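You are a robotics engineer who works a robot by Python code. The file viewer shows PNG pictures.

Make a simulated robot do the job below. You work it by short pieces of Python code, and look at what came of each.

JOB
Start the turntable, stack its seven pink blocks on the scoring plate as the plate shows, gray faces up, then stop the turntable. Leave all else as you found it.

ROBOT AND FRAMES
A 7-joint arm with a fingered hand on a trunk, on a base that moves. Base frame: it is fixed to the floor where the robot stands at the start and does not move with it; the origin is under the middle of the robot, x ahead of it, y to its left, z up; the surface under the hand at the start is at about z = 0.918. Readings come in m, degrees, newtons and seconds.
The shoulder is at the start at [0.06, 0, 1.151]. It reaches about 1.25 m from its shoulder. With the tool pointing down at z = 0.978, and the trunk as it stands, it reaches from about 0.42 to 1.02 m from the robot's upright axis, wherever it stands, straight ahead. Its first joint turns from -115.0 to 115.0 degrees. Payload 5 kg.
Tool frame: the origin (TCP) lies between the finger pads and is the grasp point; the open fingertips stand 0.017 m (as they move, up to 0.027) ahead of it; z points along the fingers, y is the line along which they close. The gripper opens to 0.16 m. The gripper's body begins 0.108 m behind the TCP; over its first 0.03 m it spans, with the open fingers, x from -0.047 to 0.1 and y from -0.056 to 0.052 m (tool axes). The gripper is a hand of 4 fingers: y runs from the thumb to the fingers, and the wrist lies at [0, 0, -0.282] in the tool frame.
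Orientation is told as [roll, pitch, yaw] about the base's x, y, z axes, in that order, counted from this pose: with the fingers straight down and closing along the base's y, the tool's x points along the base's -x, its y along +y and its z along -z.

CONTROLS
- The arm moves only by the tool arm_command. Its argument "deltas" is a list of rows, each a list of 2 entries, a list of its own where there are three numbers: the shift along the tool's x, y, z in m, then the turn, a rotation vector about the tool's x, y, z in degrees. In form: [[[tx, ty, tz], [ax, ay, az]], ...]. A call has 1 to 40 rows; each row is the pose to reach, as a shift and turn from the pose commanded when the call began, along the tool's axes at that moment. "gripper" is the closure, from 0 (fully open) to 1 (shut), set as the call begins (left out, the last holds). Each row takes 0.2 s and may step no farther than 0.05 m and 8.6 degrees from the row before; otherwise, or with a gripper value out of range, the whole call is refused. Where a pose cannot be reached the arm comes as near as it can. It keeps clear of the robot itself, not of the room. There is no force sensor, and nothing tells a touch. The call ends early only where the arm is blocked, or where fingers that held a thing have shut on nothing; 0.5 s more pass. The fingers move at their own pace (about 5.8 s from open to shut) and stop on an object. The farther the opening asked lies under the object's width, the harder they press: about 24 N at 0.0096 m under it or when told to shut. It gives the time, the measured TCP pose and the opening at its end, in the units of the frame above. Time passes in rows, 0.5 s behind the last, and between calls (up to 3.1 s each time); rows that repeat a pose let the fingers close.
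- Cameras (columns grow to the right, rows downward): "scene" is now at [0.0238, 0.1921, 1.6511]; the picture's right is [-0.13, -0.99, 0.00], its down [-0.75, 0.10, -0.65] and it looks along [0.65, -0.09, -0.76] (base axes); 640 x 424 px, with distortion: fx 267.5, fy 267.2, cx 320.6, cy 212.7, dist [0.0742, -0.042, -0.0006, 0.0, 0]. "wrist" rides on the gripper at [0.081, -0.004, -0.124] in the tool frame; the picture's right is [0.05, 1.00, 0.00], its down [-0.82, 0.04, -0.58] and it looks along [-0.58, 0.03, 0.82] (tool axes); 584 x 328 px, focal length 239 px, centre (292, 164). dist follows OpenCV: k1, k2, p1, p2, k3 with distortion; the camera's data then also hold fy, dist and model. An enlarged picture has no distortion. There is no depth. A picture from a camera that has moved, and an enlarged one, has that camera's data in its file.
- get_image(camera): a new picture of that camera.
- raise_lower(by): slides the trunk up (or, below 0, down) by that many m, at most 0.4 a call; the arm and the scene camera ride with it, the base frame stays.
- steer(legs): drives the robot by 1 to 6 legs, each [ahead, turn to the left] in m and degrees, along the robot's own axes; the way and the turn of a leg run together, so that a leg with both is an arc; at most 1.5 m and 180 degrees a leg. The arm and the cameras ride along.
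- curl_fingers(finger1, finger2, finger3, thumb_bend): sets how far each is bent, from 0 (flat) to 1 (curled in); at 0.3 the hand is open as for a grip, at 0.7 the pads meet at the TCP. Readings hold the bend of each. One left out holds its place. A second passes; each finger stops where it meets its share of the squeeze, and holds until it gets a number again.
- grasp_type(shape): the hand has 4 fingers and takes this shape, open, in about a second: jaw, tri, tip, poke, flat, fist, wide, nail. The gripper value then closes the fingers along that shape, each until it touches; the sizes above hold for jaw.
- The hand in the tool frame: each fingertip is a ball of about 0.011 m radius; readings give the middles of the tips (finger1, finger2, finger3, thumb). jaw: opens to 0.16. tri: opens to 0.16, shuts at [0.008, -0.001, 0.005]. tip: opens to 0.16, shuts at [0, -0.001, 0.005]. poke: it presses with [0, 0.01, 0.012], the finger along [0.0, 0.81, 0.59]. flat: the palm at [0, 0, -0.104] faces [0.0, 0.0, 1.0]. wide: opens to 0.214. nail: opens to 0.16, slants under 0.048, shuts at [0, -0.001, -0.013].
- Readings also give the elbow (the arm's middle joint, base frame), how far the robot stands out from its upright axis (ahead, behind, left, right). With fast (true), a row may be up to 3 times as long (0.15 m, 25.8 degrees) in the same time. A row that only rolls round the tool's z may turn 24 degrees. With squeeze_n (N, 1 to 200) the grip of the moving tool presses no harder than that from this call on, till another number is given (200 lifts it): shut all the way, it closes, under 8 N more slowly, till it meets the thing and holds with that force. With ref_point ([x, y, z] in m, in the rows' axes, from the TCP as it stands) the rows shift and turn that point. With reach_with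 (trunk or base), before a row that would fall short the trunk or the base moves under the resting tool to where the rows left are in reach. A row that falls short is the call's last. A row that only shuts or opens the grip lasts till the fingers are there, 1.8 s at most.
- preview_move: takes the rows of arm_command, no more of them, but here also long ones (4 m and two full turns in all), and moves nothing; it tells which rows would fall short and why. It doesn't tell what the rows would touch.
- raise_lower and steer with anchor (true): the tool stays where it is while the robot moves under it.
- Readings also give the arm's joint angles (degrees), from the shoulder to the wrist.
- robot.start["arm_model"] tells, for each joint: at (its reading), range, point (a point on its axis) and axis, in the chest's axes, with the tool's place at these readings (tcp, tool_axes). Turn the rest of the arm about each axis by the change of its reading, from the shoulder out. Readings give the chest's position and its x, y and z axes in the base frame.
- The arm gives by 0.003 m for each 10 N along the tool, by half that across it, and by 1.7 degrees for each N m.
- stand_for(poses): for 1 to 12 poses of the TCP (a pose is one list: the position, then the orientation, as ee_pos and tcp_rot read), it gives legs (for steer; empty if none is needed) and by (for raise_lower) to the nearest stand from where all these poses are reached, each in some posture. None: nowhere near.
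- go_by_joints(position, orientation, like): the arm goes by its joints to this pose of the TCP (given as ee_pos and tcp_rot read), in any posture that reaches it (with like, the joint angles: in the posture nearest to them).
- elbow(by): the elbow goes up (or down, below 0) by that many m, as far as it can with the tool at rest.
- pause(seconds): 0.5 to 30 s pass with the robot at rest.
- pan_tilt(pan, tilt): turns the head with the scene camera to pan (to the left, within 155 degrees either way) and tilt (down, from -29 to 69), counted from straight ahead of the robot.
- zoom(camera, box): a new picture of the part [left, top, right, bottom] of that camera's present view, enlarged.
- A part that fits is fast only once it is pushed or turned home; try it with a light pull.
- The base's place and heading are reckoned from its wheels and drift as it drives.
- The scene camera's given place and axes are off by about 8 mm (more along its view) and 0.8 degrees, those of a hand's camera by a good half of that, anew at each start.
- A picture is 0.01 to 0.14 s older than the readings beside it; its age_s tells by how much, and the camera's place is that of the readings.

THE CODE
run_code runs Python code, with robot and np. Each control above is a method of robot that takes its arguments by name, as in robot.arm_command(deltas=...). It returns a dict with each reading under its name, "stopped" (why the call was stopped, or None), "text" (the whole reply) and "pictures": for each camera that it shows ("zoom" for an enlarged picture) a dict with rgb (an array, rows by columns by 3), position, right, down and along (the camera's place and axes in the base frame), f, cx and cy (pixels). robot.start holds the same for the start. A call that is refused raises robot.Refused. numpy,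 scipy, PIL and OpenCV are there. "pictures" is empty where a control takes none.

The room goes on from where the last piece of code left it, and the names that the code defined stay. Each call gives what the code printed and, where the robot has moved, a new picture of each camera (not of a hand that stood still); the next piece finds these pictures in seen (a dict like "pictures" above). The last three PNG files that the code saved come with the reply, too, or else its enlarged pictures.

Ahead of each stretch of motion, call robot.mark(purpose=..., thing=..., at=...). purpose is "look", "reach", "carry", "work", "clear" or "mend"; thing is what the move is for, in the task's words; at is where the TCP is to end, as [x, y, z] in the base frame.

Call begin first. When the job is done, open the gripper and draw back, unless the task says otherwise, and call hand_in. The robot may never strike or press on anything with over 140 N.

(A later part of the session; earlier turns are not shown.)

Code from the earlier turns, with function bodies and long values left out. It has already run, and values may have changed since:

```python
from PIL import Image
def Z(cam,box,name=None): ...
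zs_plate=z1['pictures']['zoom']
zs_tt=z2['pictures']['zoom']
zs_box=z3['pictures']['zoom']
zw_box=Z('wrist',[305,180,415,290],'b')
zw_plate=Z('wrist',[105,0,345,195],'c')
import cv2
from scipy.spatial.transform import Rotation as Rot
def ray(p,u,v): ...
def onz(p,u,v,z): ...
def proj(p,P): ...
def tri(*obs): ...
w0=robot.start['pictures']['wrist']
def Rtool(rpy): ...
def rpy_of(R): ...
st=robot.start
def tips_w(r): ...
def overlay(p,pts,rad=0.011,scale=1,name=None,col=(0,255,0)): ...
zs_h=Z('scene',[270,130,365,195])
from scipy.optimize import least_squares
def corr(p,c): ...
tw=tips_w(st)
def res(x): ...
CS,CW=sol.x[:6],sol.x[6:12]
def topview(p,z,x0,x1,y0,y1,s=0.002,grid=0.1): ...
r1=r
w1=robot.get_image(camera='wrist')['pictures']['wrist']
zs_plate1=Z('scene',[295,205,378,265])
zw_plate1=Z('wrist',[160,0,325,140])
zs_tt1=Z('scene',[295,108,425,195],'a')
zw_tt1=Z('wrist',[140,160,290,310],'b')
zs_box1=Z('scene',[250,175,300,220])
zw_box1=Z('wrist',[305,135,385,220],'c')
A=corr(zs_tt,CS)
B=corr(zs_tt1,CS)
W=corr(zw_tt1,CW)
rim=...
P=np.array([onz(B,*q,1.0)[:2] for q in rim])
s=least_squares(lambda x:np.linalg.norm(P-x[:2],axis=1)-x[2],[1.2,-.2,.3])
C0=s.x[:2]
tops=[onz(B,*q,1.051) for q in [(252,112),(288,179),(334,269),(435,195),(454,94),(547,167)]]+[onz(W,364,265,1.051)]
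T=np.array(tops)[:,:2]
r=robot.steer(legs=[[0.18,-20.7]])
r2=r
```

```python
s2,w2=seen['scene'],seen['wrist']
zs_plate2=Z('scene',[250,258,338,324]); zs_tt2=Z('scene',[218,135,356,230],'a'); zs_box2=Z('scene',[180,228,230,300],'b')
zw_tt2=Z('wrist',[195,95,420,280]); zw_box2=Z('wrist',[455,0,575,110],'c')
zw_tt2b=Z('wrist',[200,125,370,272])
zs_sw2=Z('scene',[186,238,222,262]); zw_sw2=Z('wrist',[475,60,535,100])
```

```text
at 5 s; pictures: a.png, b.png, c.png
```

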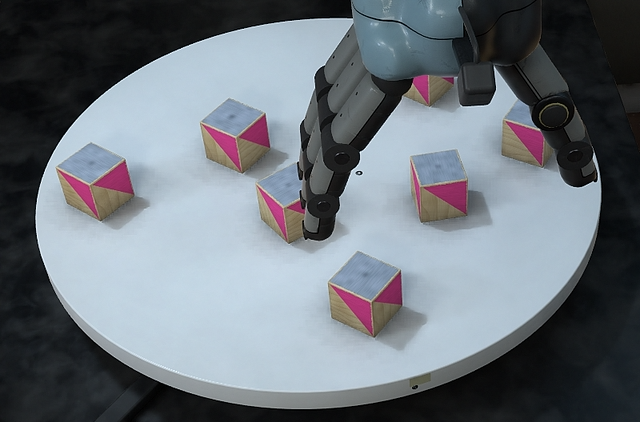

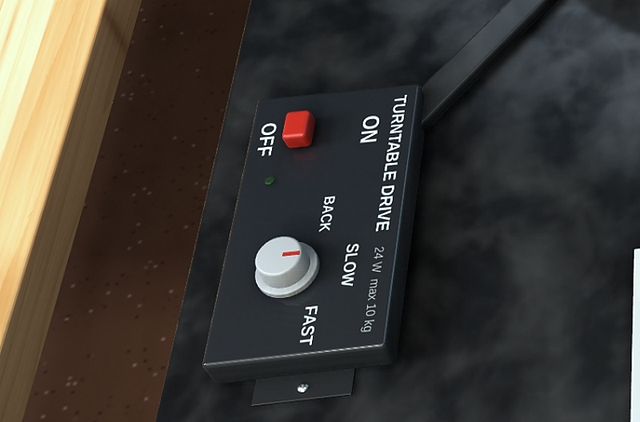

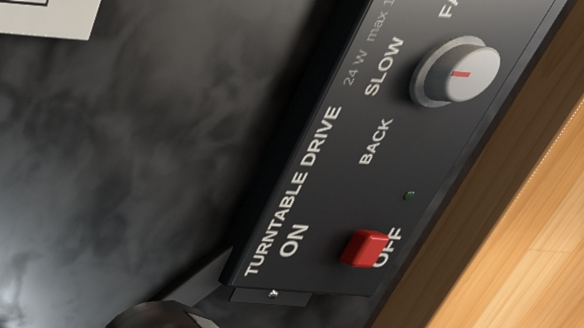

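```python
from scipy.ndimage import map_coordinates, gaussian_filter1d
from scipy.spatial import ConvexHull
def Rz(a): c,s=np.cos(a),np.sin(a); return np.array([[c,-s,0],[s,c,0],[0,0,1.]])
def prof(img,uv,nrm,tan,k,wid=1):
    s=np.arange(-k-3,k+3.01,0.25)
    out=0
    for w in np.arange(-wid,wid+1):
        pts=uv[None]+s[:,None]*nrm[None]+w*tan[None]
        out=out+np.stack([map_coordinates(img[...,c],[pts[:,1],pts[:,0]],order=1,mode='nearest') for c in range(3)],1)
    return s,out/(2*wid+1)
def find_edges(p,A,B,kind,k,n=8,inside=None,lo=0.12):
    img=p.get('_f')
    if img is None: img=p['rgb'].astype(np.float32); p['_f']=img
    if (A-p['position'])@p['along']<0.02 or (B-p['position'])@p['along']<0.02: return []
    ab=proj(p,np.array([A,B]));t=ab[1]-ab[0];L=np.linalg.norm(t)
    if L<6: return []
    t/=L;nr=np.array([-t[1],t[0]])
    if inside is not None and (proj(p,inside)[0]-ab[0])@nr>0: nr=-nr
    out=[];H,Wd=img.shape[:2]
    for uv in proj(p,A[None]+np.linspace(lo,1-lo,n)[:,None]*(B-A)[None]):
        if not(3<uv[0]<Wd-4 and 3<uv[1]<H-4): continue
        s,c=prof(img,uv,nr,t,k);m=np.abs(s)<=k
        if kind=='line':
            g=gaussian_filter1d(c.mean(1),4,order=2)*16
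            g=np.where(m,g,-1);i=int(np.argmax(g))
            if g[i]<4 or min(c[max(i-12,0)].mean(),c[min(i+12,len(s)-1)].mean())<70: continue
        else:
            g=np.linalg.norm(gaussian_filter1d(c,3,axis=0,order=1),axis=1)*4
            cand=[i for i in range(1,len(s)-1) if m[i] and g[i]>=g[i-1] and g[i]>g[i+1] and g[i]>7]
            if kind=='cube':
                ok=[]
                for i in cand:
                    o=c[min(i+10,len(s)-1)];ins=c[max(i-10,0):i-1]
                    ch=lambda v:(v[...,0]-v[...,2])/(v.mean(-1)+20)
                    neutral=(np.ptp(o)/(o.mean()+20)<0.2) and o.mean()>90
                    if neutral and (ch(ins).max()-ch(o)>0.05) and ins.mean(1).min()>45: ok.append(i)
                cand=ok
            if not cand: continue
            i=max(cand,key=lambda i:g[i]*np.exp(-0.5*(s[i]/k)**2))
        if 0<i<len(s)-1 and m[i-1] and m[i+1]:
            den=g[i-1]-2*g[i]+g[i+1];off=0.5*(g[i-1]-g[i+1])/den if den<0 else 0
            out.append(uv+(s[i]+0.25*off)*nr)
    return out
def linedist(p,A,B,pts):
    ab=proj(p,np.array([A,B]));t=ab[1]-ab[0];t/=np.linalg.norm(t)
    return (pts-ab[0])@np.array([-t[1],t[0]])
CU=np.array([[i,j,k] for i in(-.5,.5) for j in(-.5,.5) for k in(-.5,.5)])
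def cube(c,yaw,b): return np.array(c)+b*CU@(Rz(yaw) if np.isscalar(yaw) else yaw).T
def sil(p,V):
    h=ConvexHull(proj(p,V)).vertices;return [(h[i],h[(i+1)%len(h)]) for i in range(len(h))]
def plate_segs(q):
    x,y,yaw,z,s,pt,n0,n1,t0,t1=q;o=np.array([x,y,z]);R=Rz(yaw);S=[]
    for k in(-1,0,1):
        c=[o+R@np.array([a*s/2,k*pt+b*s/2,0]) for a,b in((1,1),(1,-1),(-1,-1),(-1,1))]
        S+=[(c[i],c[(i+1)%4],'line') for i in range(4)]
    return S
def drawsegs(p,segs,pts=None,scale=2,name=None):
    im=cv2.resize(p['rgb'],None,fx=scale,fy=scale,interpolation=cv2.INTER_CUBIC)
    f=lambda uv:tuple(int(round(((c+.5)*scale-.5)*16)) for c in uv)
    for sg in segs:
        if min((sg[0]-p['position'])@p['along'],(sg[1]-p['position'])@p['along'])<0.02: continue
        ab=proj(p,np.array(sg[:2]));cv2.line(im,f(ab[0]),f(ab[1]),(0,255,0),1,cv2.LINE_AA,4)
    for q in (pts if pts is not None else []): cv2.circle(im,f(q),24,(255,0,0),-1,cv2.LINE_AA,4)
    if name: Image.fromarray(im).save(name+'.png')
    return im
def drift(p,d):
    q=dict(p);R=Rz(d[2]);q['position']=R@p['position']+np.array([d[0],d[1],0])
    for a in('right','down','along'): q[a]=R@p[a]
    return q
# initial block yaws from the top corners in zs_tt1
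def yaw_from(p,a,b): d=onz(p,*a,1.051)-onz(p,*b,1.051); return np.arctan2(d[1],d[0])
B=corr(zs_tt1,CS);B2=corr(zs_tt2,CS)
yaws=[yaw_from(B,(220,111),(284,115))+np.pi/4,yaw_from(B,(256,171),(320,188))+np.pi/4,yaw_from(B,(298,266),(370,272))+np.pi/4,yaw_from(B,(410,179),(460,211))+np.pi/4,yaw_from(B,(423,92),(485,97))+np.pi/4,yaw_from(B,(514,167),(579,167))+np.pi/4,yaw_from(B2,(56,168),(126,159))+np.pi/4]
BL=np.array([[t[0],t[1],y] for t,y in zip(tops,yaws)])
P2=corr(zs_plate,CS);pc=(onz(P2,308,127,.923)+onz(P2,372,193,.923))/2
PL=np.array([pc[0],pc[1],np.radians(-20.7),0.923,0.054,0.066,0,0,0,0])
def cubesegs(p,BL,z,b):
    S=[]
    for x,y,a in BL:
        V=cube([x,y,z+b/2],a,b);S+=[(V[i],V[j]) for i,j in sil(p,V)]
    return S
drawsegs(B2,cubesegs(B2,BL,1.0,.0508),name='a')
p=corr(zw_tt2b,CW);drawsegs(p,cubesegs(p,BL,1.0,.0508),name='b')
drawsegs(corr(zs_plate2,CS),plate_segs(PL),name='c');
```

```text
at 5 s; pictures: a.png, b.png, c.png
```

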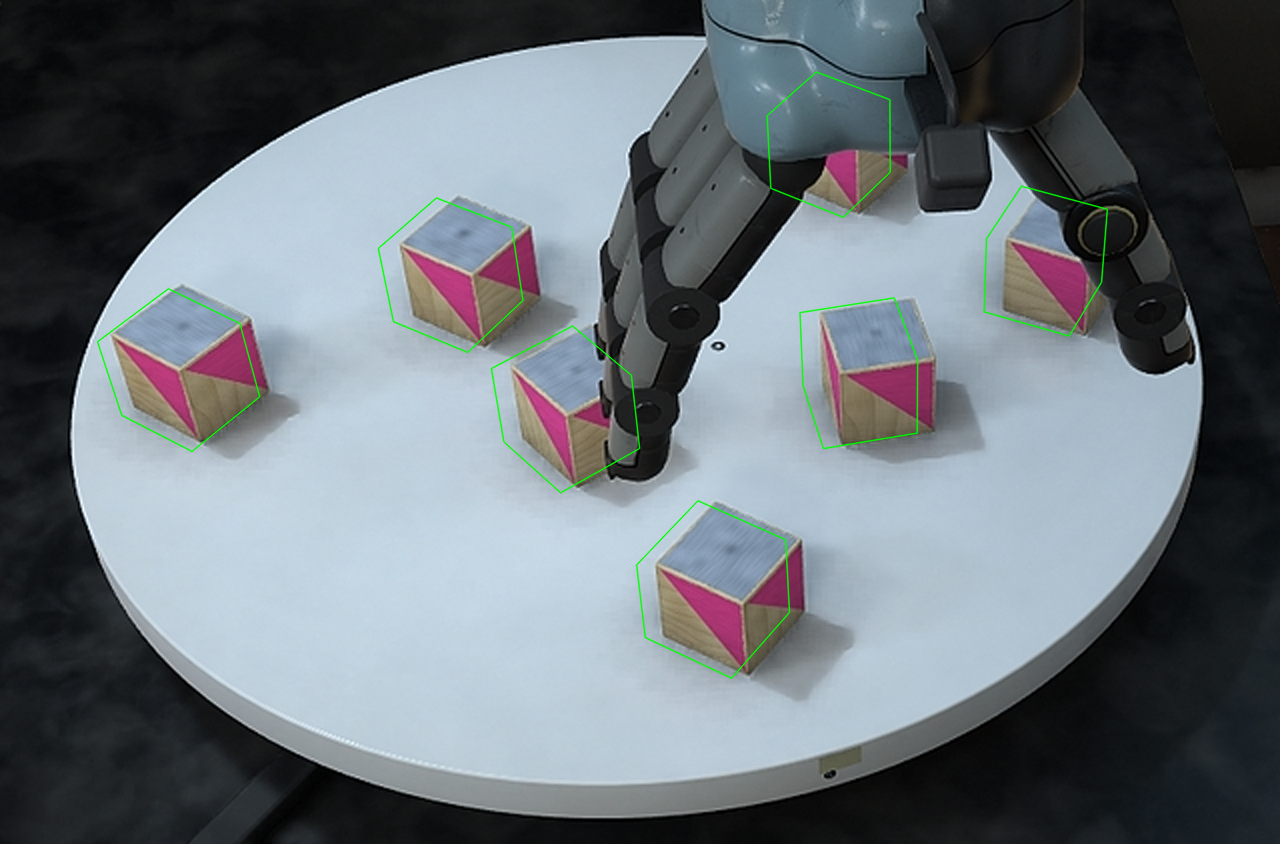

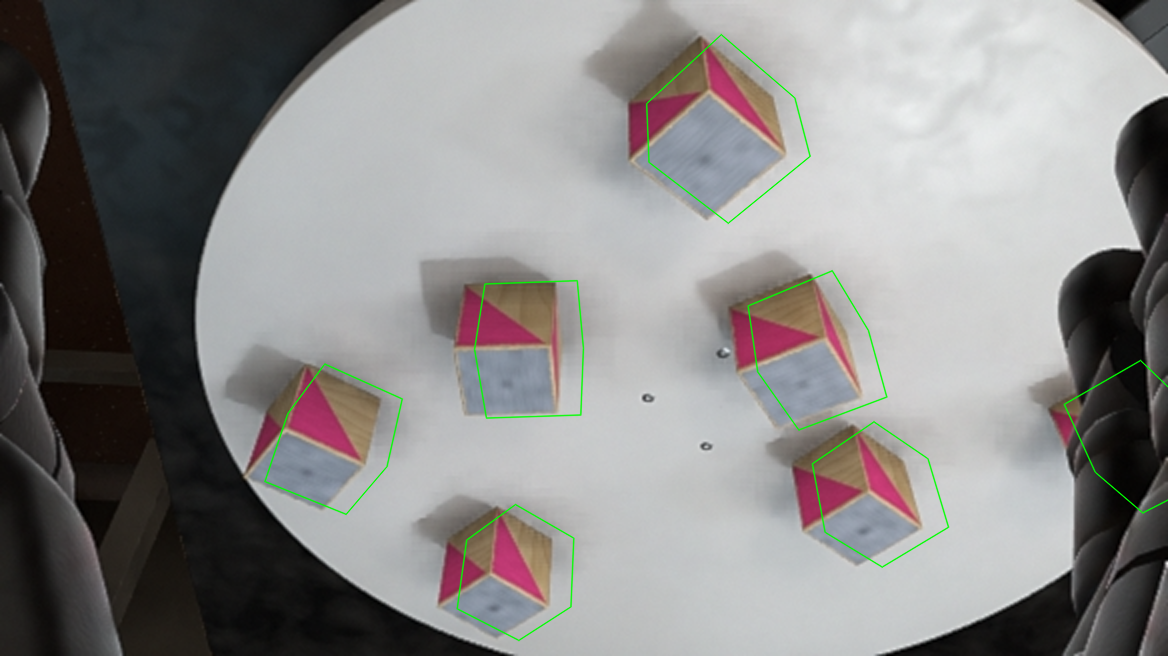

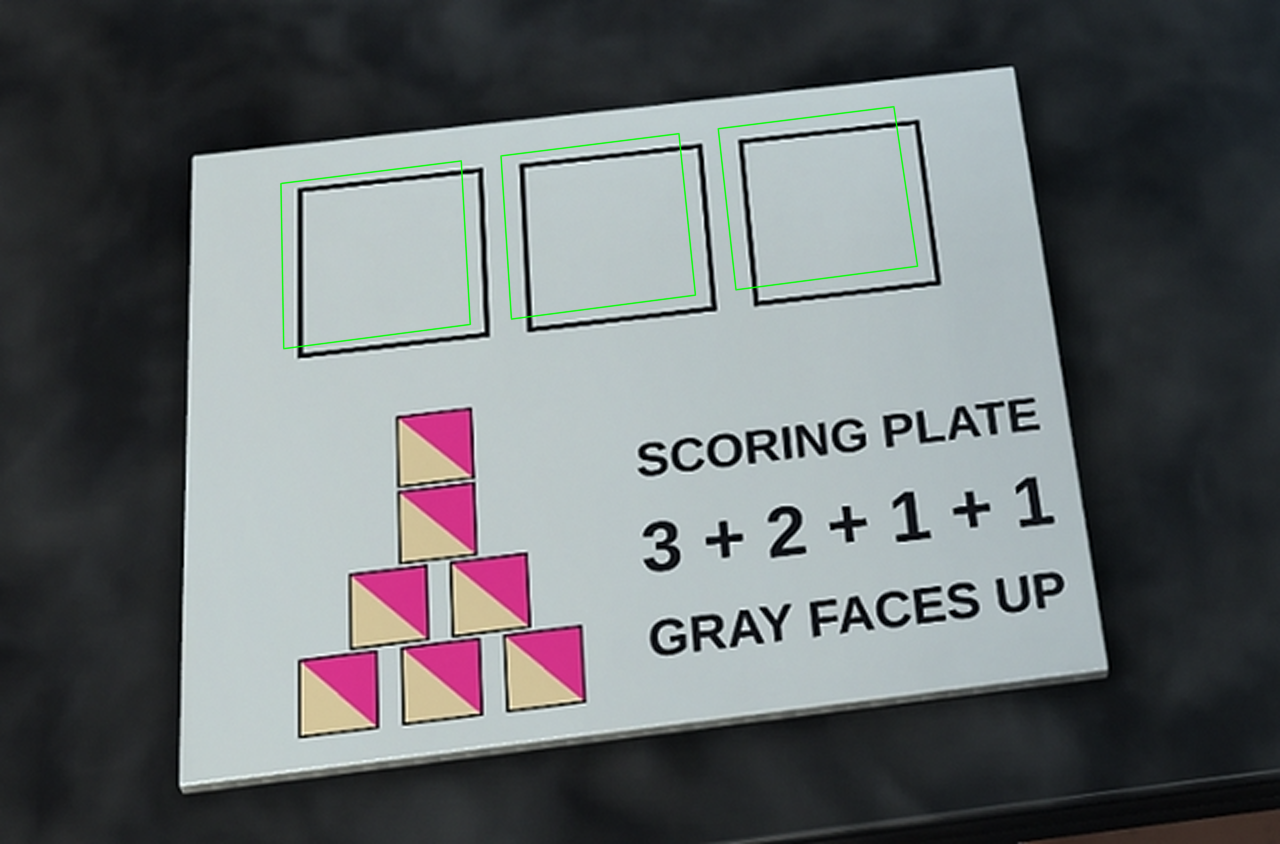

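```python
import copy,time
M=dict(cs=CS.copy(),cw=CW.copy(),dr=np.array([-0.005,-0.001,-0.006]),pl=PL[:6].copy(),tz=np.array([1.0]),b=np.array([0.0508]),bl=BL.ravel().copy(),rim=np.array([C0[0],C0[1],0.3035]))
def d2(xy,d): return (Rz(d[2])@np.r_[xy,0])[:2]+d[:2]
M['pl'][:2]=d2(M['pl'][:2],M['dr']);M['rim'][:2]=d2(M['rim'][:2],M['dr'])
bl=M['bl'].reshape(7,3)
for i in range(7): bl[i,:2]=d2(bl[i,:2],M['dr'])
VIEWS=[dict(p=p,cam=c,id=c+str(i),pre=i<2,what=w) for p,c,i,w in [
 (zs_plate,'cs',0,'p'),(zs_tt,'cs',0,'br'),(zw_plate,'cw',0,'p'),
 (zs_plate1,'cs',1,'p'),(zs_tt1,'cs',1,'br'),(zw_plate1,'cw',1,'p'),(zw_tt1,'cw',1,'br'),
 (zs_plate2,'cs',2,'p'),(zs_tt2,'cs',2,'br'),(zw_tt2b,'cw',2,'b'),(zw_tt2,'cw',2,'r')]]
def vcam(v,M):
    q=corr(v['p'],M[v['cam']]+M.get(v['id'],0))
    return drift(q,M['dr']) if v['pre'] else q
def vsegs(v,M,q):
    S={}
    if 'p' in v['what']:
        for i,s in enumerate(plate_segs(np.r_[M['pl'],0,0,0,0])): S['p',i]=(s[0],s[1])
    return S
def bcube(M,i):
    x,y,a=M['bl'][3*i:3*i+3];return cube([x,y,M['tz'][0]+M['b'][0]/2],a,M['b'][0])
def measure(v,M,k):
    q=vcam(v,M);ob=[]
    if 'p' in v['what']:
        for i,s in enumerate(plate_segs(np.r_[M['pl'],0,0,0,0])):
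            if i//4 in v.get('skip',()): continue
            e=find_edges(q,s[0],s[1],'line',k,n=8)
            if len(e)>=3: ob.append(('p',i,np.array(e)))
    if 'b' in v['what']:
        for b in range(7):
            V=bcube(M,b)
            if ((V-q['position'])@q['along']).min()<0.03: continue
            for i,j in sil(q,V):
                e=find_edges(q,V[i],V[j],'cube',k,n=6,inside=V.mean(0))
                if len(e)>=3: ob.append(('b',(b,i,j),np.array(e)))
    if 'r' in v['what']:
        c=np.r_[M['rim'][:2],M['tz'][0]];E=[]
        for a in np.arange(0,2*np.pi,0.06):
            u=np.array([np.cos(a),np.sin(a),0]);P=c+M['rim'][2]*u
            d=P-q['position']
            if u[:2]@d[:2]/np.linalg.norm(d[:2])<0.2: continue
            t=np.array([-u[1],u[0],0])*0.02
            for e in find_edges(q,P-t,P+t,'step',k,n=1,inside=c,lo=0.5):
                uv=proj(q,P-0.012*u)[0].round().astype(int);uo=proj(q,P+0.012*u)[0].round().astype(int)
                try:
                    if q['rgb'][uv[1],uv[0]].min()>140 and q['rgb'][uo[1],uo[0]].max()<70: E.append(e)
                except IndexError: pass
        if E: ob.append(('r',0,np.array(E)))
    v['ob']=ob
def onz_many(p,uv,z):
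    d=p['along'][None]+((uv[:,0]-p['cx'])/p['f'])[:,None]*p['right'][None]+((uv[:,1]-p['cy'])/p['f'])[:,None]*p['down'][None]
    return p['position']+d*((z-p['position'][2])/d[:,2])[:,None]
def vres(v,M):
    q=vcam(v,M);r=[np.zeros(0)];PS=plate_segs(np.r_[M['pl'],0,0,0,0]) if 'p' in v['what'] else None
    for kind,key,pts in v['ob']:
        if kind=='p': r.append(linedist(q,PS[key][0],PS[key][1],pts)/0.4)
        elif kind=='b':
            V=bcube(M,key[0]);r.append(linedist(q,V[key[1]],V[key[2]],pts)/0.8)
        else:
            P=onz_many(q,pts,M['tz'][0]);r.append((np.linalg.norm(P[:,:2]-M['rim'][:2],axis=1)-M['rim'][2])/0.001)
    return np.concatenate(r)
def solve(M,views,keys,extra=None):
    for v in views: M.setdefault(v['id'],np.zeros(6))
    ids=sorted({v['id'] for v in views});keys=list(keys)+ids
    x0=np.concatenate([M[k] for k in keys]);sp=np.cumsum([len(M[k]) for k in keys])[:-1]
    def un(x): return {**M,**dict(zip(keys,np.split(x,sp)))}
    rob=lambda r:np.sign(r)*np.sqrt(4*np.log1p(r*r/4))
    def f(x):
        m=un(x);r=[rob(vres(v,m)) for v in views]
        r+=[m['cs']/np.array([.008,.008,.012,.014,.014,.014]),m['cw']/np.array([.004,.004,.006,.008,.008,.008])]
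        r+=[m[i]/np.array([.0003]*3+[.0005]*3) for i in ids]
        if extra: r+=extra(m)
        return np.concatenate(r)
    s=least_squares(f,x0,x_scale=0.001,max_nfev=15)
    M.update({k:np.array(a) for k,a in un(s.x).items()})
    sd=np.sqrt(np.diag(np.linalg.pinv(s.jac.T@s.jac)))
    return dict(zip(keys,np.split(sd,sp)))
def extra0(m):
    H=corr(zs_h,m['cs']);Wf=corr(w0,m['cw'])
    return [(proj(H,tw[[0,3]])-np.array([[243,722],[997,563]])/2).ravel()/3,(proj(Wf,tw)-np.array([[877,238],[839,324],[812,392],[294,295]])/2).ravel()/3,m['dr']/0.02]
t0=time.time()
for k in (7,4,2.5):
    for v in VIEWS: measure(v,M,k)
    sd=solve(M,VIEWS,['cs','cw','dr','pl','tz','b','bl','rim'],extra0)
    print(k,time.time()-t0,[(len(vres(v,M)),round(float(np.median(np.abs(vres(v,M)))),2)) for v in VIEWS])
for k in sd: print(k,M[k],sd[k])
def showv(v,name,scale=2):
    q=vcam(v,M);S=[]
    if 'p' in v['what']: S+=plate_segs(np.r_[M['pl'],0,0,0,0])
    if 'b' in v['what']: S+=cubesegs(q,M['bl'].reshape(7,3),M['tz'][0],M['b'][0])
    drawsegs(q,S,np.concatenate([o[2] for o in v['ob']]),name=name,scale=scale)
showv(VIEWS[8],'a');showv(VIEWS[9],'b')
```

```text
7 10.758628845214844 [(96, 0.09), (176, 0.16), (92, 0.06), (96, 0.09), (188, 0.14), (96, 0.09), (112, 0.19), (96, 0.13), (174, 0.2), (161, 0.28), (45, 0.11)]
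4 15.907777070999146 [(96, 0.08), (175, 0.16), (92, 0.06), (96, 0.09), (188, 0.15), (96, 0.09), (111, 0.14), (96, 0.14), (172, 0.17), (161, 0.26), (47, 0.09)]
2.5 19.487035036087036 [(96, 0.08), (172, 0.16), (92, 0.06), (96, 0.09), (188, 0.15), (96, 0.09), (110, 0.15), (96, 0.13), (172, 0.18), (161, 0.25), (47, 0.08)]
cs [ 0.0079 -0.0049 -0.0078  0.0115  0.0155  0.0008] [0.0033 0.0009 0.0022 0.0008 0.0034 0.0039]
cw [ 0.0031 -0.0029 -0.0026  0.0058  0.0052 -0.005 ] [0.0009 0.0008 0.0015 0.0009 0.003  0.0042]
dr [-0.0055  0.0022 -0.009 ] [0.0015 0.0013 0.0005]
pl [ 0.7432 -0.0238 -0.3791  0.9242  0.0538  0.0661] [0.0013 0.001  0.0052 0.0016 0.0001 0.0002]
tz [0.9986] [0.0016]
b [0.0501] [0.0001]
bl [ 1.2883 -0.1592  2.0814  1.1581 -0.1691  1.771   1.0036 -0.1789  2.0923  1.1091 -0.3161  1.2941  1.2949 -0.3963  2.0394  1.1411 -0.4502  2.1868  1.2874
 -0.0013  2.0321] [0.0019 0.0025 0.0138 0.0016 0.0019 0.0095 0.0014 0.0012 0.0101 0.0018 0.0017 0.0076 0.0023 0.0026 0.0153 0.0023 0.002  0.0099 0.002  0.0025 0.015 ]
rim [ 1.2089 -0.2249  0.3046] [0.0019 0.0022 0.0007]
cs0 [ 0.      0.0001 -0.      0.0001  0.0001  0.    ] [0.0003 0.0003 0.0003 0.0004 0.0003 0.0004]
cs1 [ 0.0001 -0.0002 -0.      0.0001  0.0001  0.    ] [0.0003 0.0003 0.0003 0.0003 0.0003 0.0004]
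cs2 [-0.0001  0.0001  0.     -0.0002 -0.     -0.    ] [0.0003 0.0003 0.0003 0.0004 0.0004 0.0004]
cw0 [ 0.0001  0.0004  0.0002 -0.0004  0.0002 -0.    ] [0.0002 0.0003 0.0003 0.0005 0.0005 0.0005]
cw1 [ 0.0001 -0.0004 -0.0003  0.0003 -0.0001  0.0001] [0.0003 0.0003 0.0003 0.0004 0.0004 0.0004]
cw2 [-0.0001  0.      0.      0.0002 -0.     -0.0001] [0.0003 0.0003 0.0003 0.0004 0.0005 0.0005]
at 5 s; pictures: a.png, b.png
```

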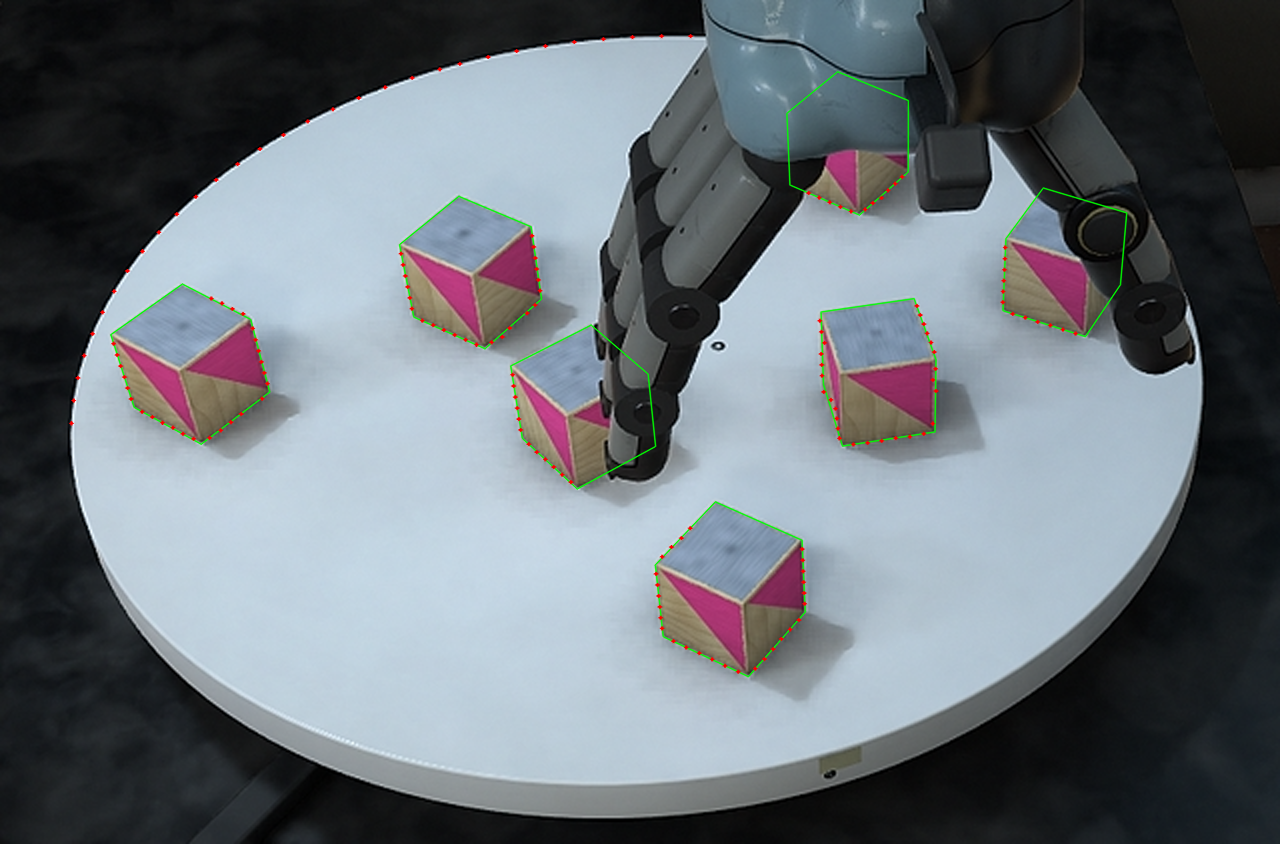

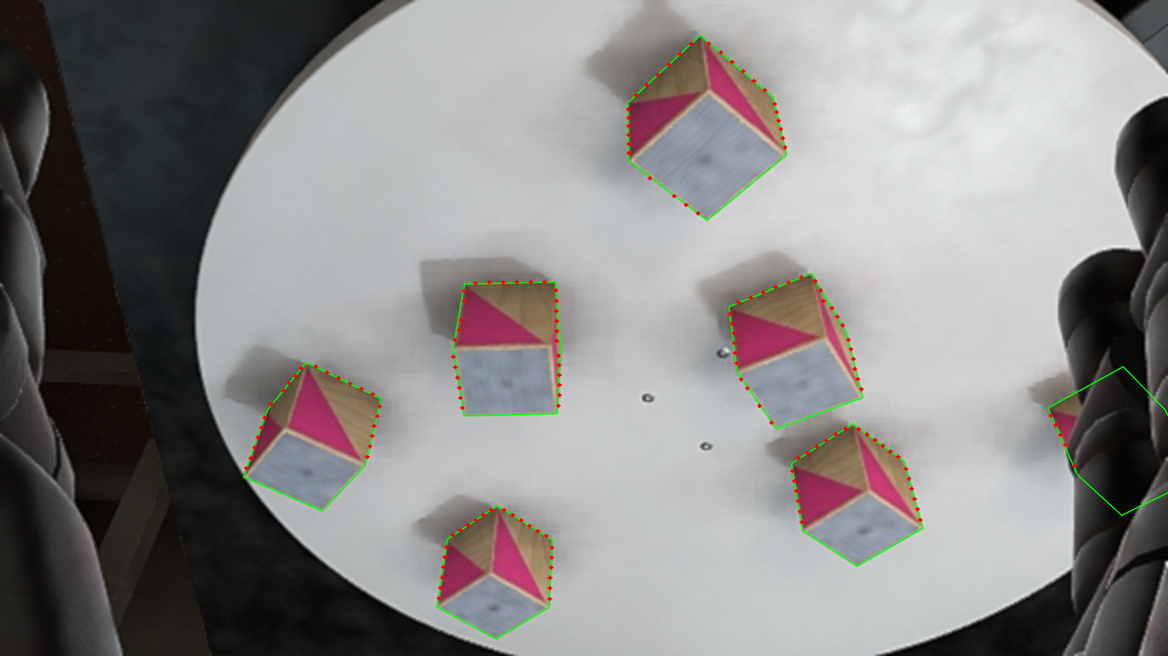

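```python
CS,CW=M['cs'],M['cw']
S0=drift(corr(zs_box2 if False else zs_box,CS),M['dr']); W0=drift(corr(zw_box,CW),M['dr']); W1=drift(corr(zw_box1,CW),M['dr']); S2=corr(zs_box2,CS); W2=corr(zw_box2,CW)
led=tri((S0,286,183),(W0,308,214),(W1,301,206),(S2,269,180.5),(W2,409,195.5));print('led',led)
on=tri((S0,391,169),(W0,208,218),(W1,203,212),(S2,368,130),(W2,294,241));print('on',on)
off=tri((S0,296,153),(W0,290,241),(W1,284,241),(S2,267,140),(W2,388,247));print('off',off)
print('top',tri((S0,324,139),(W0,266,248),(W1,261,242),(S2,296,124),(W2,369,252)))
print('screw',tri((S0,264,358),(W0,381,37),(W1,362,15),(S2,303,388)))
print('knob',tri((W0,349,169),(W1,333,139),(S2,279,256),(W2,474,75)))
ypl=M['pl'][2]
def boxsegs(c,yaw,dims):
    V=np.array(c)+(CU*np.array(dims))@Rz(yaw).T
    return [(V[i],V[j]) for i in range(8) for j in range(i) if np.abs(CU[i]-CU[j]).sum()==1]
Image.fromarray(cv2.resize(zs_sw2['rgb'],None,fx=1.5,fy=1.5,interpolation=cv2.INTER_CUBIC)).save('a.png')
Image.fromarray(cv2.resize(zw_sw2['rgb'],None,fx=1.5,fy=1.5,interpolation=cv2.INTER_CUBIC)).save('b.png')
```

```text
led (array([0.9825, 0.272 , 0.9437]), [0.0006, 0.0004, 0.0007, 0.0006, 0.0004])
on (array([0.9925, 0.2035, 0.9418]), [0.0021, 0.0004, 0.0009, 0.0004, 0.001])
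off (array([1.0161, 0.2659, 0.9432]), [0.0017, 0.0012, 0.0011, 0.0003, 0.0008])
top (array([1.0092, 0.245 , 0.955 ]), [0.0014, 0.0018, 0.0014, 0.0012, 0.0008])
screw (array([0.8395, 0.2908, 0.9195]), [0.0002, 0.0005, 0.0004, 0.0005])
knob (array([0.9083, 0.2759, 0.9638]), [0.0003, 0.0004, 0.0007, 0.0011])
at 5 s; pictures: a.png, b.png
```

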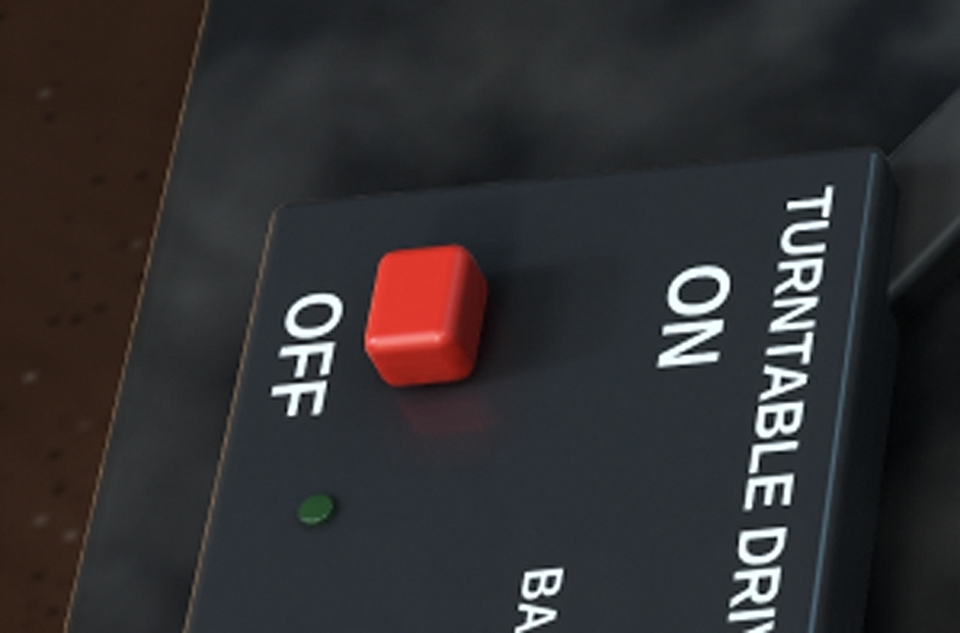

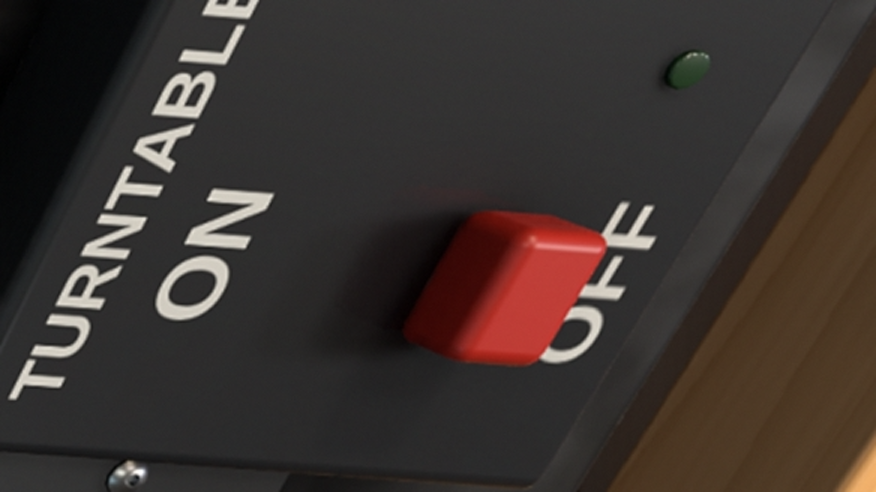

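```python
def T_of(pos,R): T=np.eye(4);T[:3,:3]=R;T[:3,3]=pos;return T
def T_read(r): return T_of(r['ee_pos'],Rtool(r['tcp_rot']))
def TY(pos,yaw): return T_of(pos,Rtool([0,0,yaw]))
CMD=T_of([0.8166,-0.1656,1.3203],Rtool([0,-0.05,-20.87]))
LOG=[]
def rows_of(Ts):
    Ti=np.linalg.inv(CMD);out=[]
    for T in Ts:
        D=Ti@T;out.append([[float(a) for a in D[:3,3]],[float(a) for a in Rot.from_matrix(D[:3,:3]).as_rotvec(degrees=True)]])
    return out
def run(Ts,**kw):
    global CMD,last
    r=robot.arm_command(deltas=rows_of(Ts),**kw);CMD=Ts[-1].copy();last=r
    LOG.append((CMD.copy(),T_read(r),r['t']))
    print('t',r['t'],'pos',r['ee_pos'],'rot',r['tcp_rot'],'err mm',np.round((np.array(r['ee_pos'])-CMD[:3,3])*1e3,1),'gap',r['finger_gap'],'stopped',r['stopped'],'J',r['joint angles'])
    return r
def cur(): return np.r_[CMD[:3,3],rpy_of(CMD[:3,:3])[2]]
def smooth_path(W,blend=0.04,vmax=0.045,wmax=8.0,acc=0.015,n=None):
    # W: waypoints [x,y,z,yaw]; rounded corners, eased speed; returns rows [x,y,z,yaw]
    W=np.array(W,float);pts=[W[0]]
    dist=lambda d:np.maximum(np.linalg.norm(d[...,:3],axis=-1),np.abs(d[...,3])*vmax/wmax)
    bl=np.broadcast_to(blend,(max(len(W)-2,0),))
    for i in range(1,len(W)-1):
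        a,b=W[i-1]-W[i],W[i+1]-W[i]
        A=W[i]+a*min(bl[i-1]/dist(a),0.5 if i>1 else 0.9);B=W[i]+b*min(bl[i-1]/dist(b),0.5 if i<len(W)-2 else 0.9)
        pts+=[(1-s)**2*A+2*s*(1-s)*W[i]+s*s*B for s in np.linspace(0,1,20)]
    pts=np.array(pts+[W[-1]]);S=np.r_[0,np.cumsum(dist(np.diff(pts,axis=0)))];L=S[-1]
    def prof_(n): k=np.arange(n)+0.5;return np.minimum(vmax,np.minimum(k,n-k)*acc)
    m=1
    while prof_(m).sum()<L: m+=1
    if n is not None: m=max(m,n)
    s=np.cumsum(prof_(m));s*=L/s[-1]
    return np.stack([np.interp(s,S,pts[:,j]) for j in range(4)],1)
def Ts_of(P): return [TY(p[:3],p[3]) for p in P]
YB=np.degrees(M['pl'][2]);nv=Rz(M['pl'][2])[:,0];tv=Rz(M['pl'][2])[:,1]
SW=np.array([1.0092,0.245,0.956])
hov=SW+tv*(0.008+0.011+0.008-0.056);hov[2]=1.02
P=smooth_path([cur(),np.r_[hov[:2],1.13,YB],np.r_[hov,YB]],blend=0.12)
print(P,YB)
print(robot.preview_move(deltas=rows_of(Ts_of(P)))['text'])
```

```text
[[  0.8194  -0.1598   1.3174 -20.883 ]
 [  0.8277  -0.1422   1.3087 -20.9219]
 [  0.8415  -0.113    1.2942 -20.9869]
 [  0.8581  -0.078    1.2769 -21.0648]
 [  0.8747  -0.043    1.2595 -21.1427]
 [  0.8913  -0.0079   1.2421 -21.2206]
 [  0.9079   0.0271   1.2247 -21.2985]
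 [  0.9246   0.0621   1.2073 -21.3764]
 [  0.9412   0.0972   1.19   -21.4544]
 [  0.9577   0.132    1.1722 -21.5319]
 [  0.9731   0.1645   1.1496 -21.6041]
 [  0.986    0.1917   1.1198 -21.6646]
 [  0.9947   0.2102   1.0827 -21.7056]
 [  0.9981   0.2172   1.0483 -21.7213]
 [  0.9985   0.2181   1.0271 -21.7232]
 [  0.9985   0.2181   1.02   -21.7232]] -21.723177518670095
every row is in reach
fingertips at the last pose, as now bent (base frame): [[1.004, 0.312, 1.014], [1.032, 0.301, 1.014], [1.06, 0.289, 1.014], [0.964, 0.132, 1.017]]
at 5 s; pictures: scene, wrist
```

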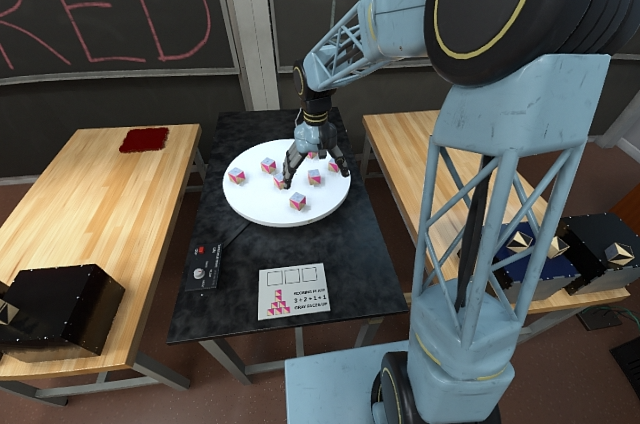

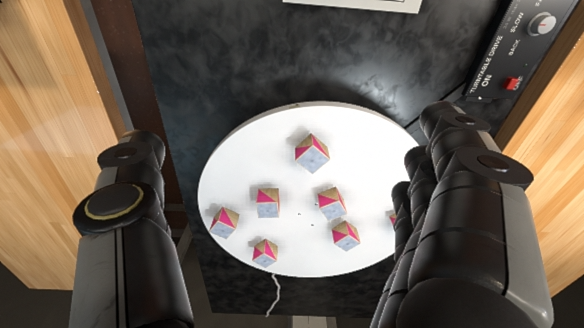

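```python
robot.mark(purpose='reach',thing='turntable switch',at=[float(a) for a in hov[:2]]+[0.968])
r=robot.grasp_type(shape='tip');print(r['t'],r['fingertips'],r['bend'])
r=run(Ts_of(P),gripper=0.4375);print(r['text'])
```

```text
6.0 [[0.0298, 0.1231, -0.0125], [-0.0004, 0.09, 0.0056], [-0.0295, 0.122, -0.012], [-0.0001, -0.0931, 0.0039]] [0.02, 0.3, 0.03, 0.26]
t 10.1 pos [0.999, 0.2171, 1.0184] rot [0.1, 0.1, -21.6] err mm [ 0.5 -1.  -1.6] gap 0.091 stopped None J [-31.1, 58.8, 15.7, 75.0, -17.7, 48.6, -38.0]
t: 10.1
ee_pos: [0.999, 0.2171, 1.0184]
tcp_rot: [0.1, 0.1, -21.6]
finger_gap: 0.091
shape: tip
bend: [0.02, 0.47, 0.02, 0.47]
fingertips: [[0.0298, 0.1231, -0.0125], [0.0, 0.0563, 0.0066], [-0.0306, 0.1246, -0.0155], [-0.0008, -0.0577, 0.0036]]
joint angles: [-31.1, 58.8, 15.7, 75.0, -17.7, 48.6, -38.0]
elbow: [0.6722, 0.0373, 1.5755]
joints allow a turn about the tool's z of: [250.0, -160.0]
trunk travel left (down, up): [-0.706, 0.284]
robot x, y, heading: [0.1751, -0.0326, -20.7]
stands out: [0.748, 0.31, 0.665, 0.35]
chest position: [0.175, -0.0314, 1.3508]
chest axes: [[0.9339, -0.3574, -0.0001], [0.3574, 0.9339, -0.0003], [0.0002, 0.0003, 1.0]]
head pan, tilt: [-7.7, 49.3]
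at 10 s; pictures: scene, wrist
```

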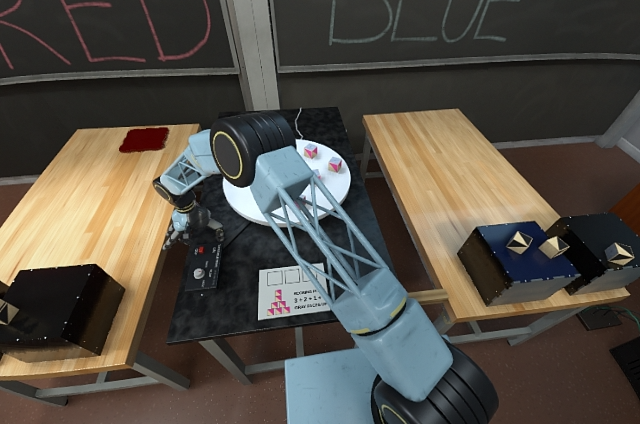

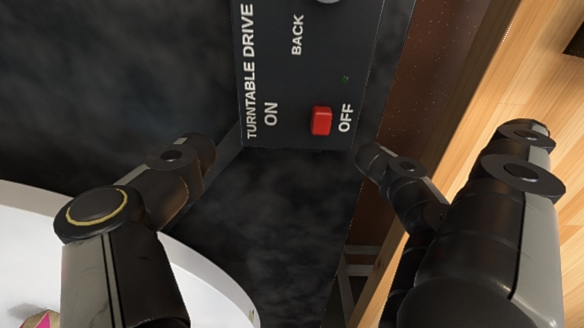

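```python
w3,s3=seen['wrist'],seen['scene'];r3=last
zw_sw3=Z('wrist',[235,60,395,150]); W3=corr(zw_sw3,CW)
def redcont(p):
    im=p['rgb'].astype(float);m=((im[...,0]-im[...,1]*1.8>8)&(im[...,0]>45)).astype(np.uint8)
    m=cv2.morphologyEx(m,cv2.MORPH_OPEN,np.ones((3,3)))
    cs,_=cv2.findContours(m,cv2.RETR_EXTERNAL,cv2.CHAIN_APPROX_NONE)
    uv=proj(p,SW-[0,0,0.005])[0]
    c=max(cs,key=lambda c:cv2.pointPolygonTest(c,(float(uv[0]),float(uv[1])),True))
    return c[:,0].astype(float)
def fit_slider(views,x0,free=range(7)):
    ang=np.arange(0,2*np.pi,0.1);D=np.stack([np.cos(ang),np.sin(ang)],1)
    sup=[(redcont(p)@D.T).max(0)+0.3 for p in views];free=list(free)
    def f(y):
        x=np.array(x0,float);x[free]=y
        V=x[:3]+(CU*(x[3:6]-2*x[6]))@Rz(M['pl'][2]).T;r=[]
        for p,s in zip(views,sup):
            r.append((proj(p,V)@D.T).max(0)+x[6]*p['f']/((x[:3]-p['position'])@p['along'])-s)
        return np.concatenate(r)
    s=least_squares(f,np.array(x0)[free],x_scale=0.001,loss='soft_l1');x=np.array(x0,float);x[free]=s.x
    return x,np.abs(s.fun).mean()
vs=[W3,corr(zs_sw2,CS),corr(zw_sw2,CW),W1]
SL,e=fit_slider(vs,[1.009,0.245,0.949,0.02,0.016,0.014,0.002]);print(SL,e)
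drawsegs(W3,boxsegs(SL[:3],M['pl'][2],SL[3:6]),proj(W3,np.array([led[0],on[0],off[0]])),name='a')
overlay(corr(w3,CW),tips_w(r3),name='b',scale=2);
```

```text
[1.008  0.244  0.9527 0.0221 0.0157 0.0147 0.0024] 3.038638601256478
at 10 s; pictures: a.png, b.png
```

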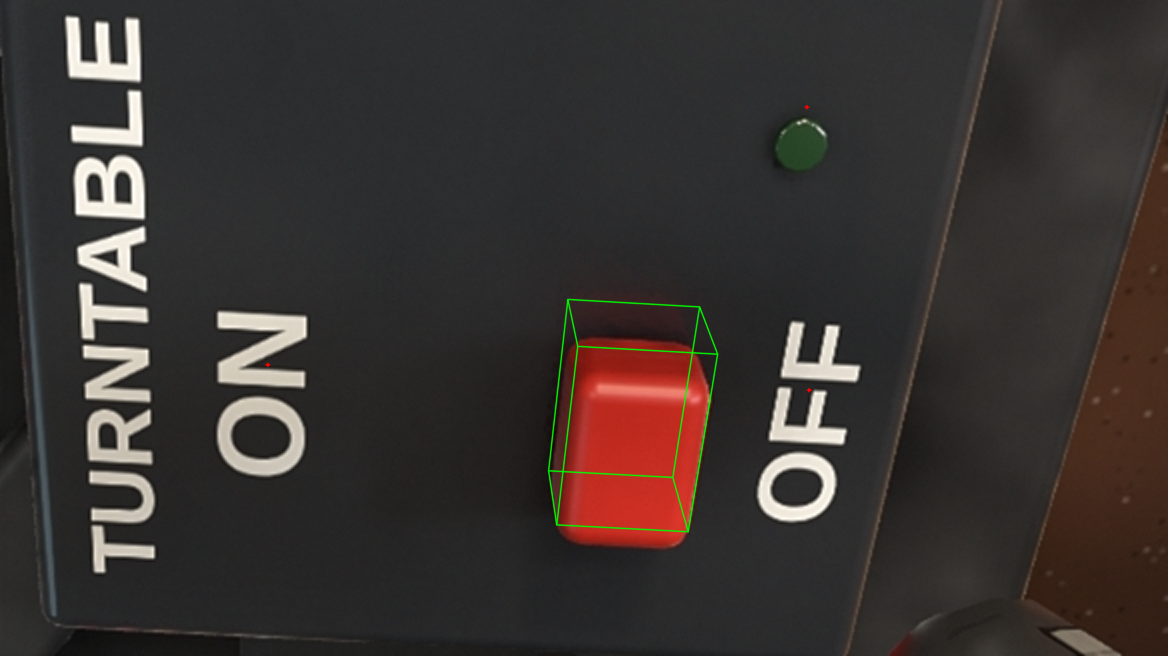

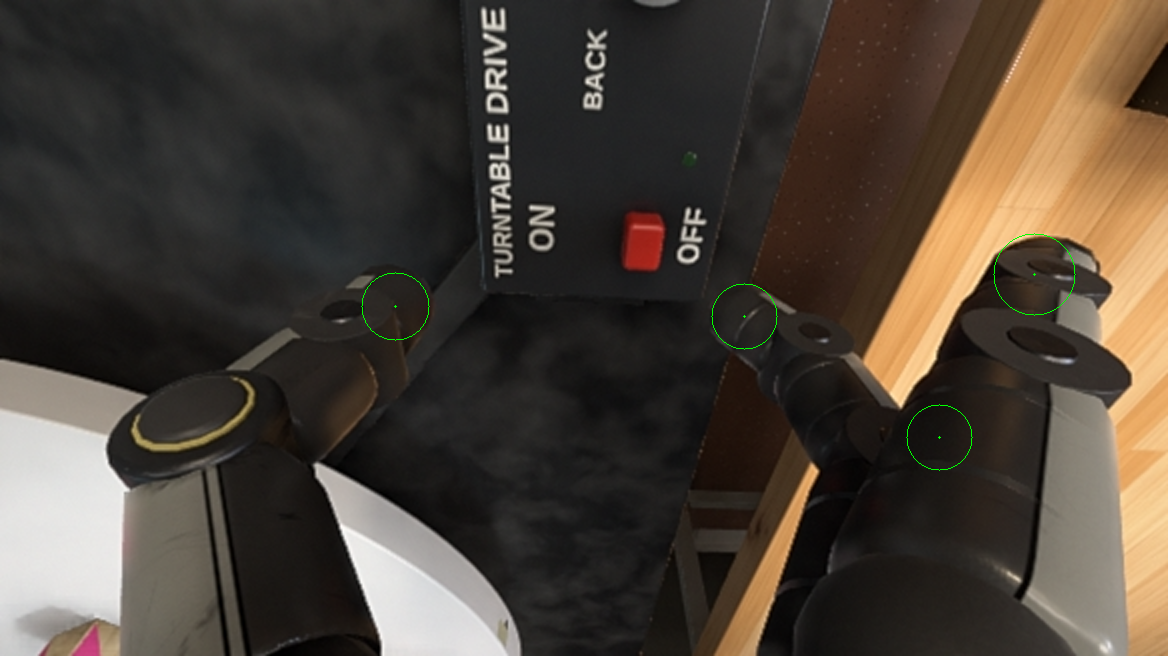

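```python
for r_,w_ in ((st,w0),(r1,w1),(r2,w2),(r3,w3)):
    T=T_read(r_);print(T[:3,:3].T@(w_['position']-T[:3,3]),T[:3,:3].T@w_['along'],T[:3,:3].T@w_['right'])
def blobc(p,P,rad,fn):
    # centroid on the plane z=P[2] of weight fn, within a box (rad along n,t)
    a=np.arange(-rad[0],rad[0],0.0001);b=np.arange(-rad[1],rad[1],0.0001);A_,B_=np.meshgrid(a,b,indexing='ij')
    for it in range(3):
        X=P+A_.reshape(-1,1)*nv+B_.reshape(-1,1)*tv;uv=proj(p,X)
        c=np.stack([map_coordinates(p['rgb'][...,k].astype(float),[uv[:,1],uv[:,0]],order=1) for k in range(3)],1)
        w=fn(c);w=np.clip(w-np.median(w)-0.35*(w.max()-np.median(w)),0,0.3*(w.max()-np.median(w)));P=(X*w[:,None]).sum(0)/w.sum()
    return proj(p,P)[0]
white=lambda c:c.min(1);green=lambda c:c[:,1]-0.5*(c[:,0]+c[:,2])
back=tri((W1,272,157),(S2,327,214),(W2,376,142))[0]
M['pts']=np.r_[led[0],on[0],back]
zw_box3=Z('wrist',[225,0,395,150]);zs_box3=Z('scene',[180,228,230,300])
PV=[dict(p=p,cam=c,id=c+str(i),pre=i<2,what='',ob=[]) for p,c,i in [(zs_box,'cs',0),(zw_box,'cw',0),(zs_box1,'cs',1),(zw_box1,'cw',1),(zs_box2,'cs',2),(zw_box2,'cw',2),(zw_box3,'cw',3),(zs_box3,'cs',3)]]
for v in PV:
    q=vcam(v,M);X=M['pts'].reshape(3,3)
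    v['uv']=np.array([blobc(q,X[0],(0.007,0.007),green),blobc(q,X[1],(0.016,0.009),white),blobc(q,X[2],(0.018,0.007),white)])
    print(v['id'],(v['uv']-proj(q,X)).ravel())
def extra1(m):
    return extra0(m)+[(proj(vcam(v,m),m['pts'].reshape(3,3))-v['uv']).ravel()/0.5 for v in PV]
zw_tt3=Z('wrist',[0,170,280,328])
sd=solve(M,VIEWS+PV,['cs','cw','dr','pl','tz','b','bl','rim','pts'],extra1)
for k in sd: print(k,M[k],sd[k])
print([np.round(e*0.5,1) for e in extra1(M)[3:]])
```

```text
[ 0.0814 -0.0053 -0.1277] [-0.5738  0.0303  0.8185] [0.0532 0.9986 0.0003]
[ 0.0805 -0.0033 -0.1262] [-0.5753  0.0292  0.8175] [0.0531 0.9986 0.0018]
[ 0.0824 -0.0048 -0.1252] [-0.5767  0.0279  0.8165] [0.0503 0.9988 0.0013]
[ 0.0806 -0.0049 -0.1263] [-0.5762  0.0298  0.8168] [ 0.0506  0.9987 -0.0008]
cs0 [ 0.487  -0.0064  1.0838 -0.0075  1.2299 -0.2676]
cw0 [ 0.0316  0.0995 -0.0169 -0.0828 -0.6432 -0.2499]
cs1 [ 1.3802  0.3124 -0.9644  6.7628  1.8316  0.0747]
cw1 [-0.3739  0.2525 -0.3536 -0.4198 -0.7133  0.1323]
cs2 [ 0.6626 -0.3605  1.0536  0.0416  0.7964 -0.8162]
cw2 [-0.2187  0.6033  0.2823 -0.645  -1.7914  1.9097]
cw3 [-1.8412 11.483  -2.0942  8.0895 -0.3188 16.1194]
cs3 [ 0.7697 -0.76    1.1444 -0.0576  0.9668 -1.3694]
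cs [ 0.003  -0.0045 -0.0082  0.0118  0.0206  0.0072] [0.0011 0.0009 0.0017 0.0007 0.0009 0.0011]
cw [ 0.0038 -0.0033 -0.0027  0.0051  0.0003  0.0013] [0.0007 0.0007 0.0015 0.0008 0.0009 0.0012]
dr [-0.003   0.004  -0.0092] [0.0005 0.0007 0.0005]
pl [ 0.7445 -0.023  -0.3876  0.9247  0.0538  0.0661] [0.0012 0.0008 0.0014 0.0013 0.0001 0.0001]
tz [0.9991] [0.0014]
b [0.0501] [0.0001]
bl [ 1.2885 -0.163   2.0736  1.1581 -0.1718  1.7631  1.0035 -0.1803  2.0834  1.1079 -0.3184  1.2857  1.2932 -0.4002  2.0309  1.1388 -0.4528  2.1779  1.2889
 -0.005   2.0227] [0.0013 0.0009 0.013  0.0013 0.0009 0.0081 0.0012 0.0008 0.0087 0.0013 0.0009 0.0057 0.0015 0.001  0.0145 0.0014 0.001  0.0086 0.0014 0.0009 0.0141]
rim [ 1.2089 -0.2281  0.3046] [0.0014 0.0009 0.0004]
pts [0.9862 0.2704 0.9441 0.9947 0.2019 0.9419 0.944  0.2431 0.9431] [0.0012 0.0008 0.0014 0.0012 0.0008 0.0014 0.0012 0.0008 0.0014]
cs0 [-0.0001 -0.     -0.      0.0001  0.0003 -0.0003] [0.0003 0.0003 0.0003 0.0003 0.0003 0.0004]
cs1 [ 0.0003 -0.0001 -0.0002  0.0003 -0.      0.0003] [0.0003 0.0003 0.0003 0.0003 0.0003 0.0004]
cs2 [-0.0002  0.      0.0002 -0.0001 -0.      0.    ] [0.0003 0.0003 0.0003 0.0003 0.0003 0.0004]
cs3 [-0.      0.0001 -0.     -0.0002 -0.0001 -0.    ] [0.0003 0.0003 0.0003 0.0004 0.0004 0.0005]
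cw0 [ 0.0001  0.0005  0.0003 -0.0004 -0.     -0.    ] [0.0002 0.0002 0.0002 0.0004 0.0004 0.0004]
cw1 [ 0.0001 -0.0004 -0.0003  0.0003 -0.0001  0.0001] [0.0002 0.0002 0.0002 0.0004 0.0004 0.0004]
cw2 [-0.      0.0001 -0.0001 -0.      0.0002 -0.    ] [0.0003 0.0003 0.0003 0.0004 0.0004 0.0004]
cw3 [-0.0001 -0.0002  0.0002  0.0001 -0.     -0.0001] [0.0003 0.0003 0.0003 0.0005 0.0005 0.0005]
[array([ 0.1,  0. , -0.5,  1.3, -0.3,  0.4]), array([-0.2,  0.2,  0. , -1. , -0.3,  0.3]), array([-0.6,  0.2,  1.7, -4.6, -0.7,  0.3]), array([ 0. , -0.1,  0.2, -0.8, -0.2,  0.3]), array([-0. ,  0.2, -0.1,  1.2,  0.1,  0.1]), array([ 0.1, -0. , -0.4, -0.4,  0.2, -0. ]), array([-0.3,  0.1,  0.8, -0.6, -0.5,  0.2]), array([ 0. , -0.2, -0.1,  0.5, -0. , -0.1])]
at 10 s; pictures: 043_zoom.png, 044_zoom.png, 045_zoom.png
```

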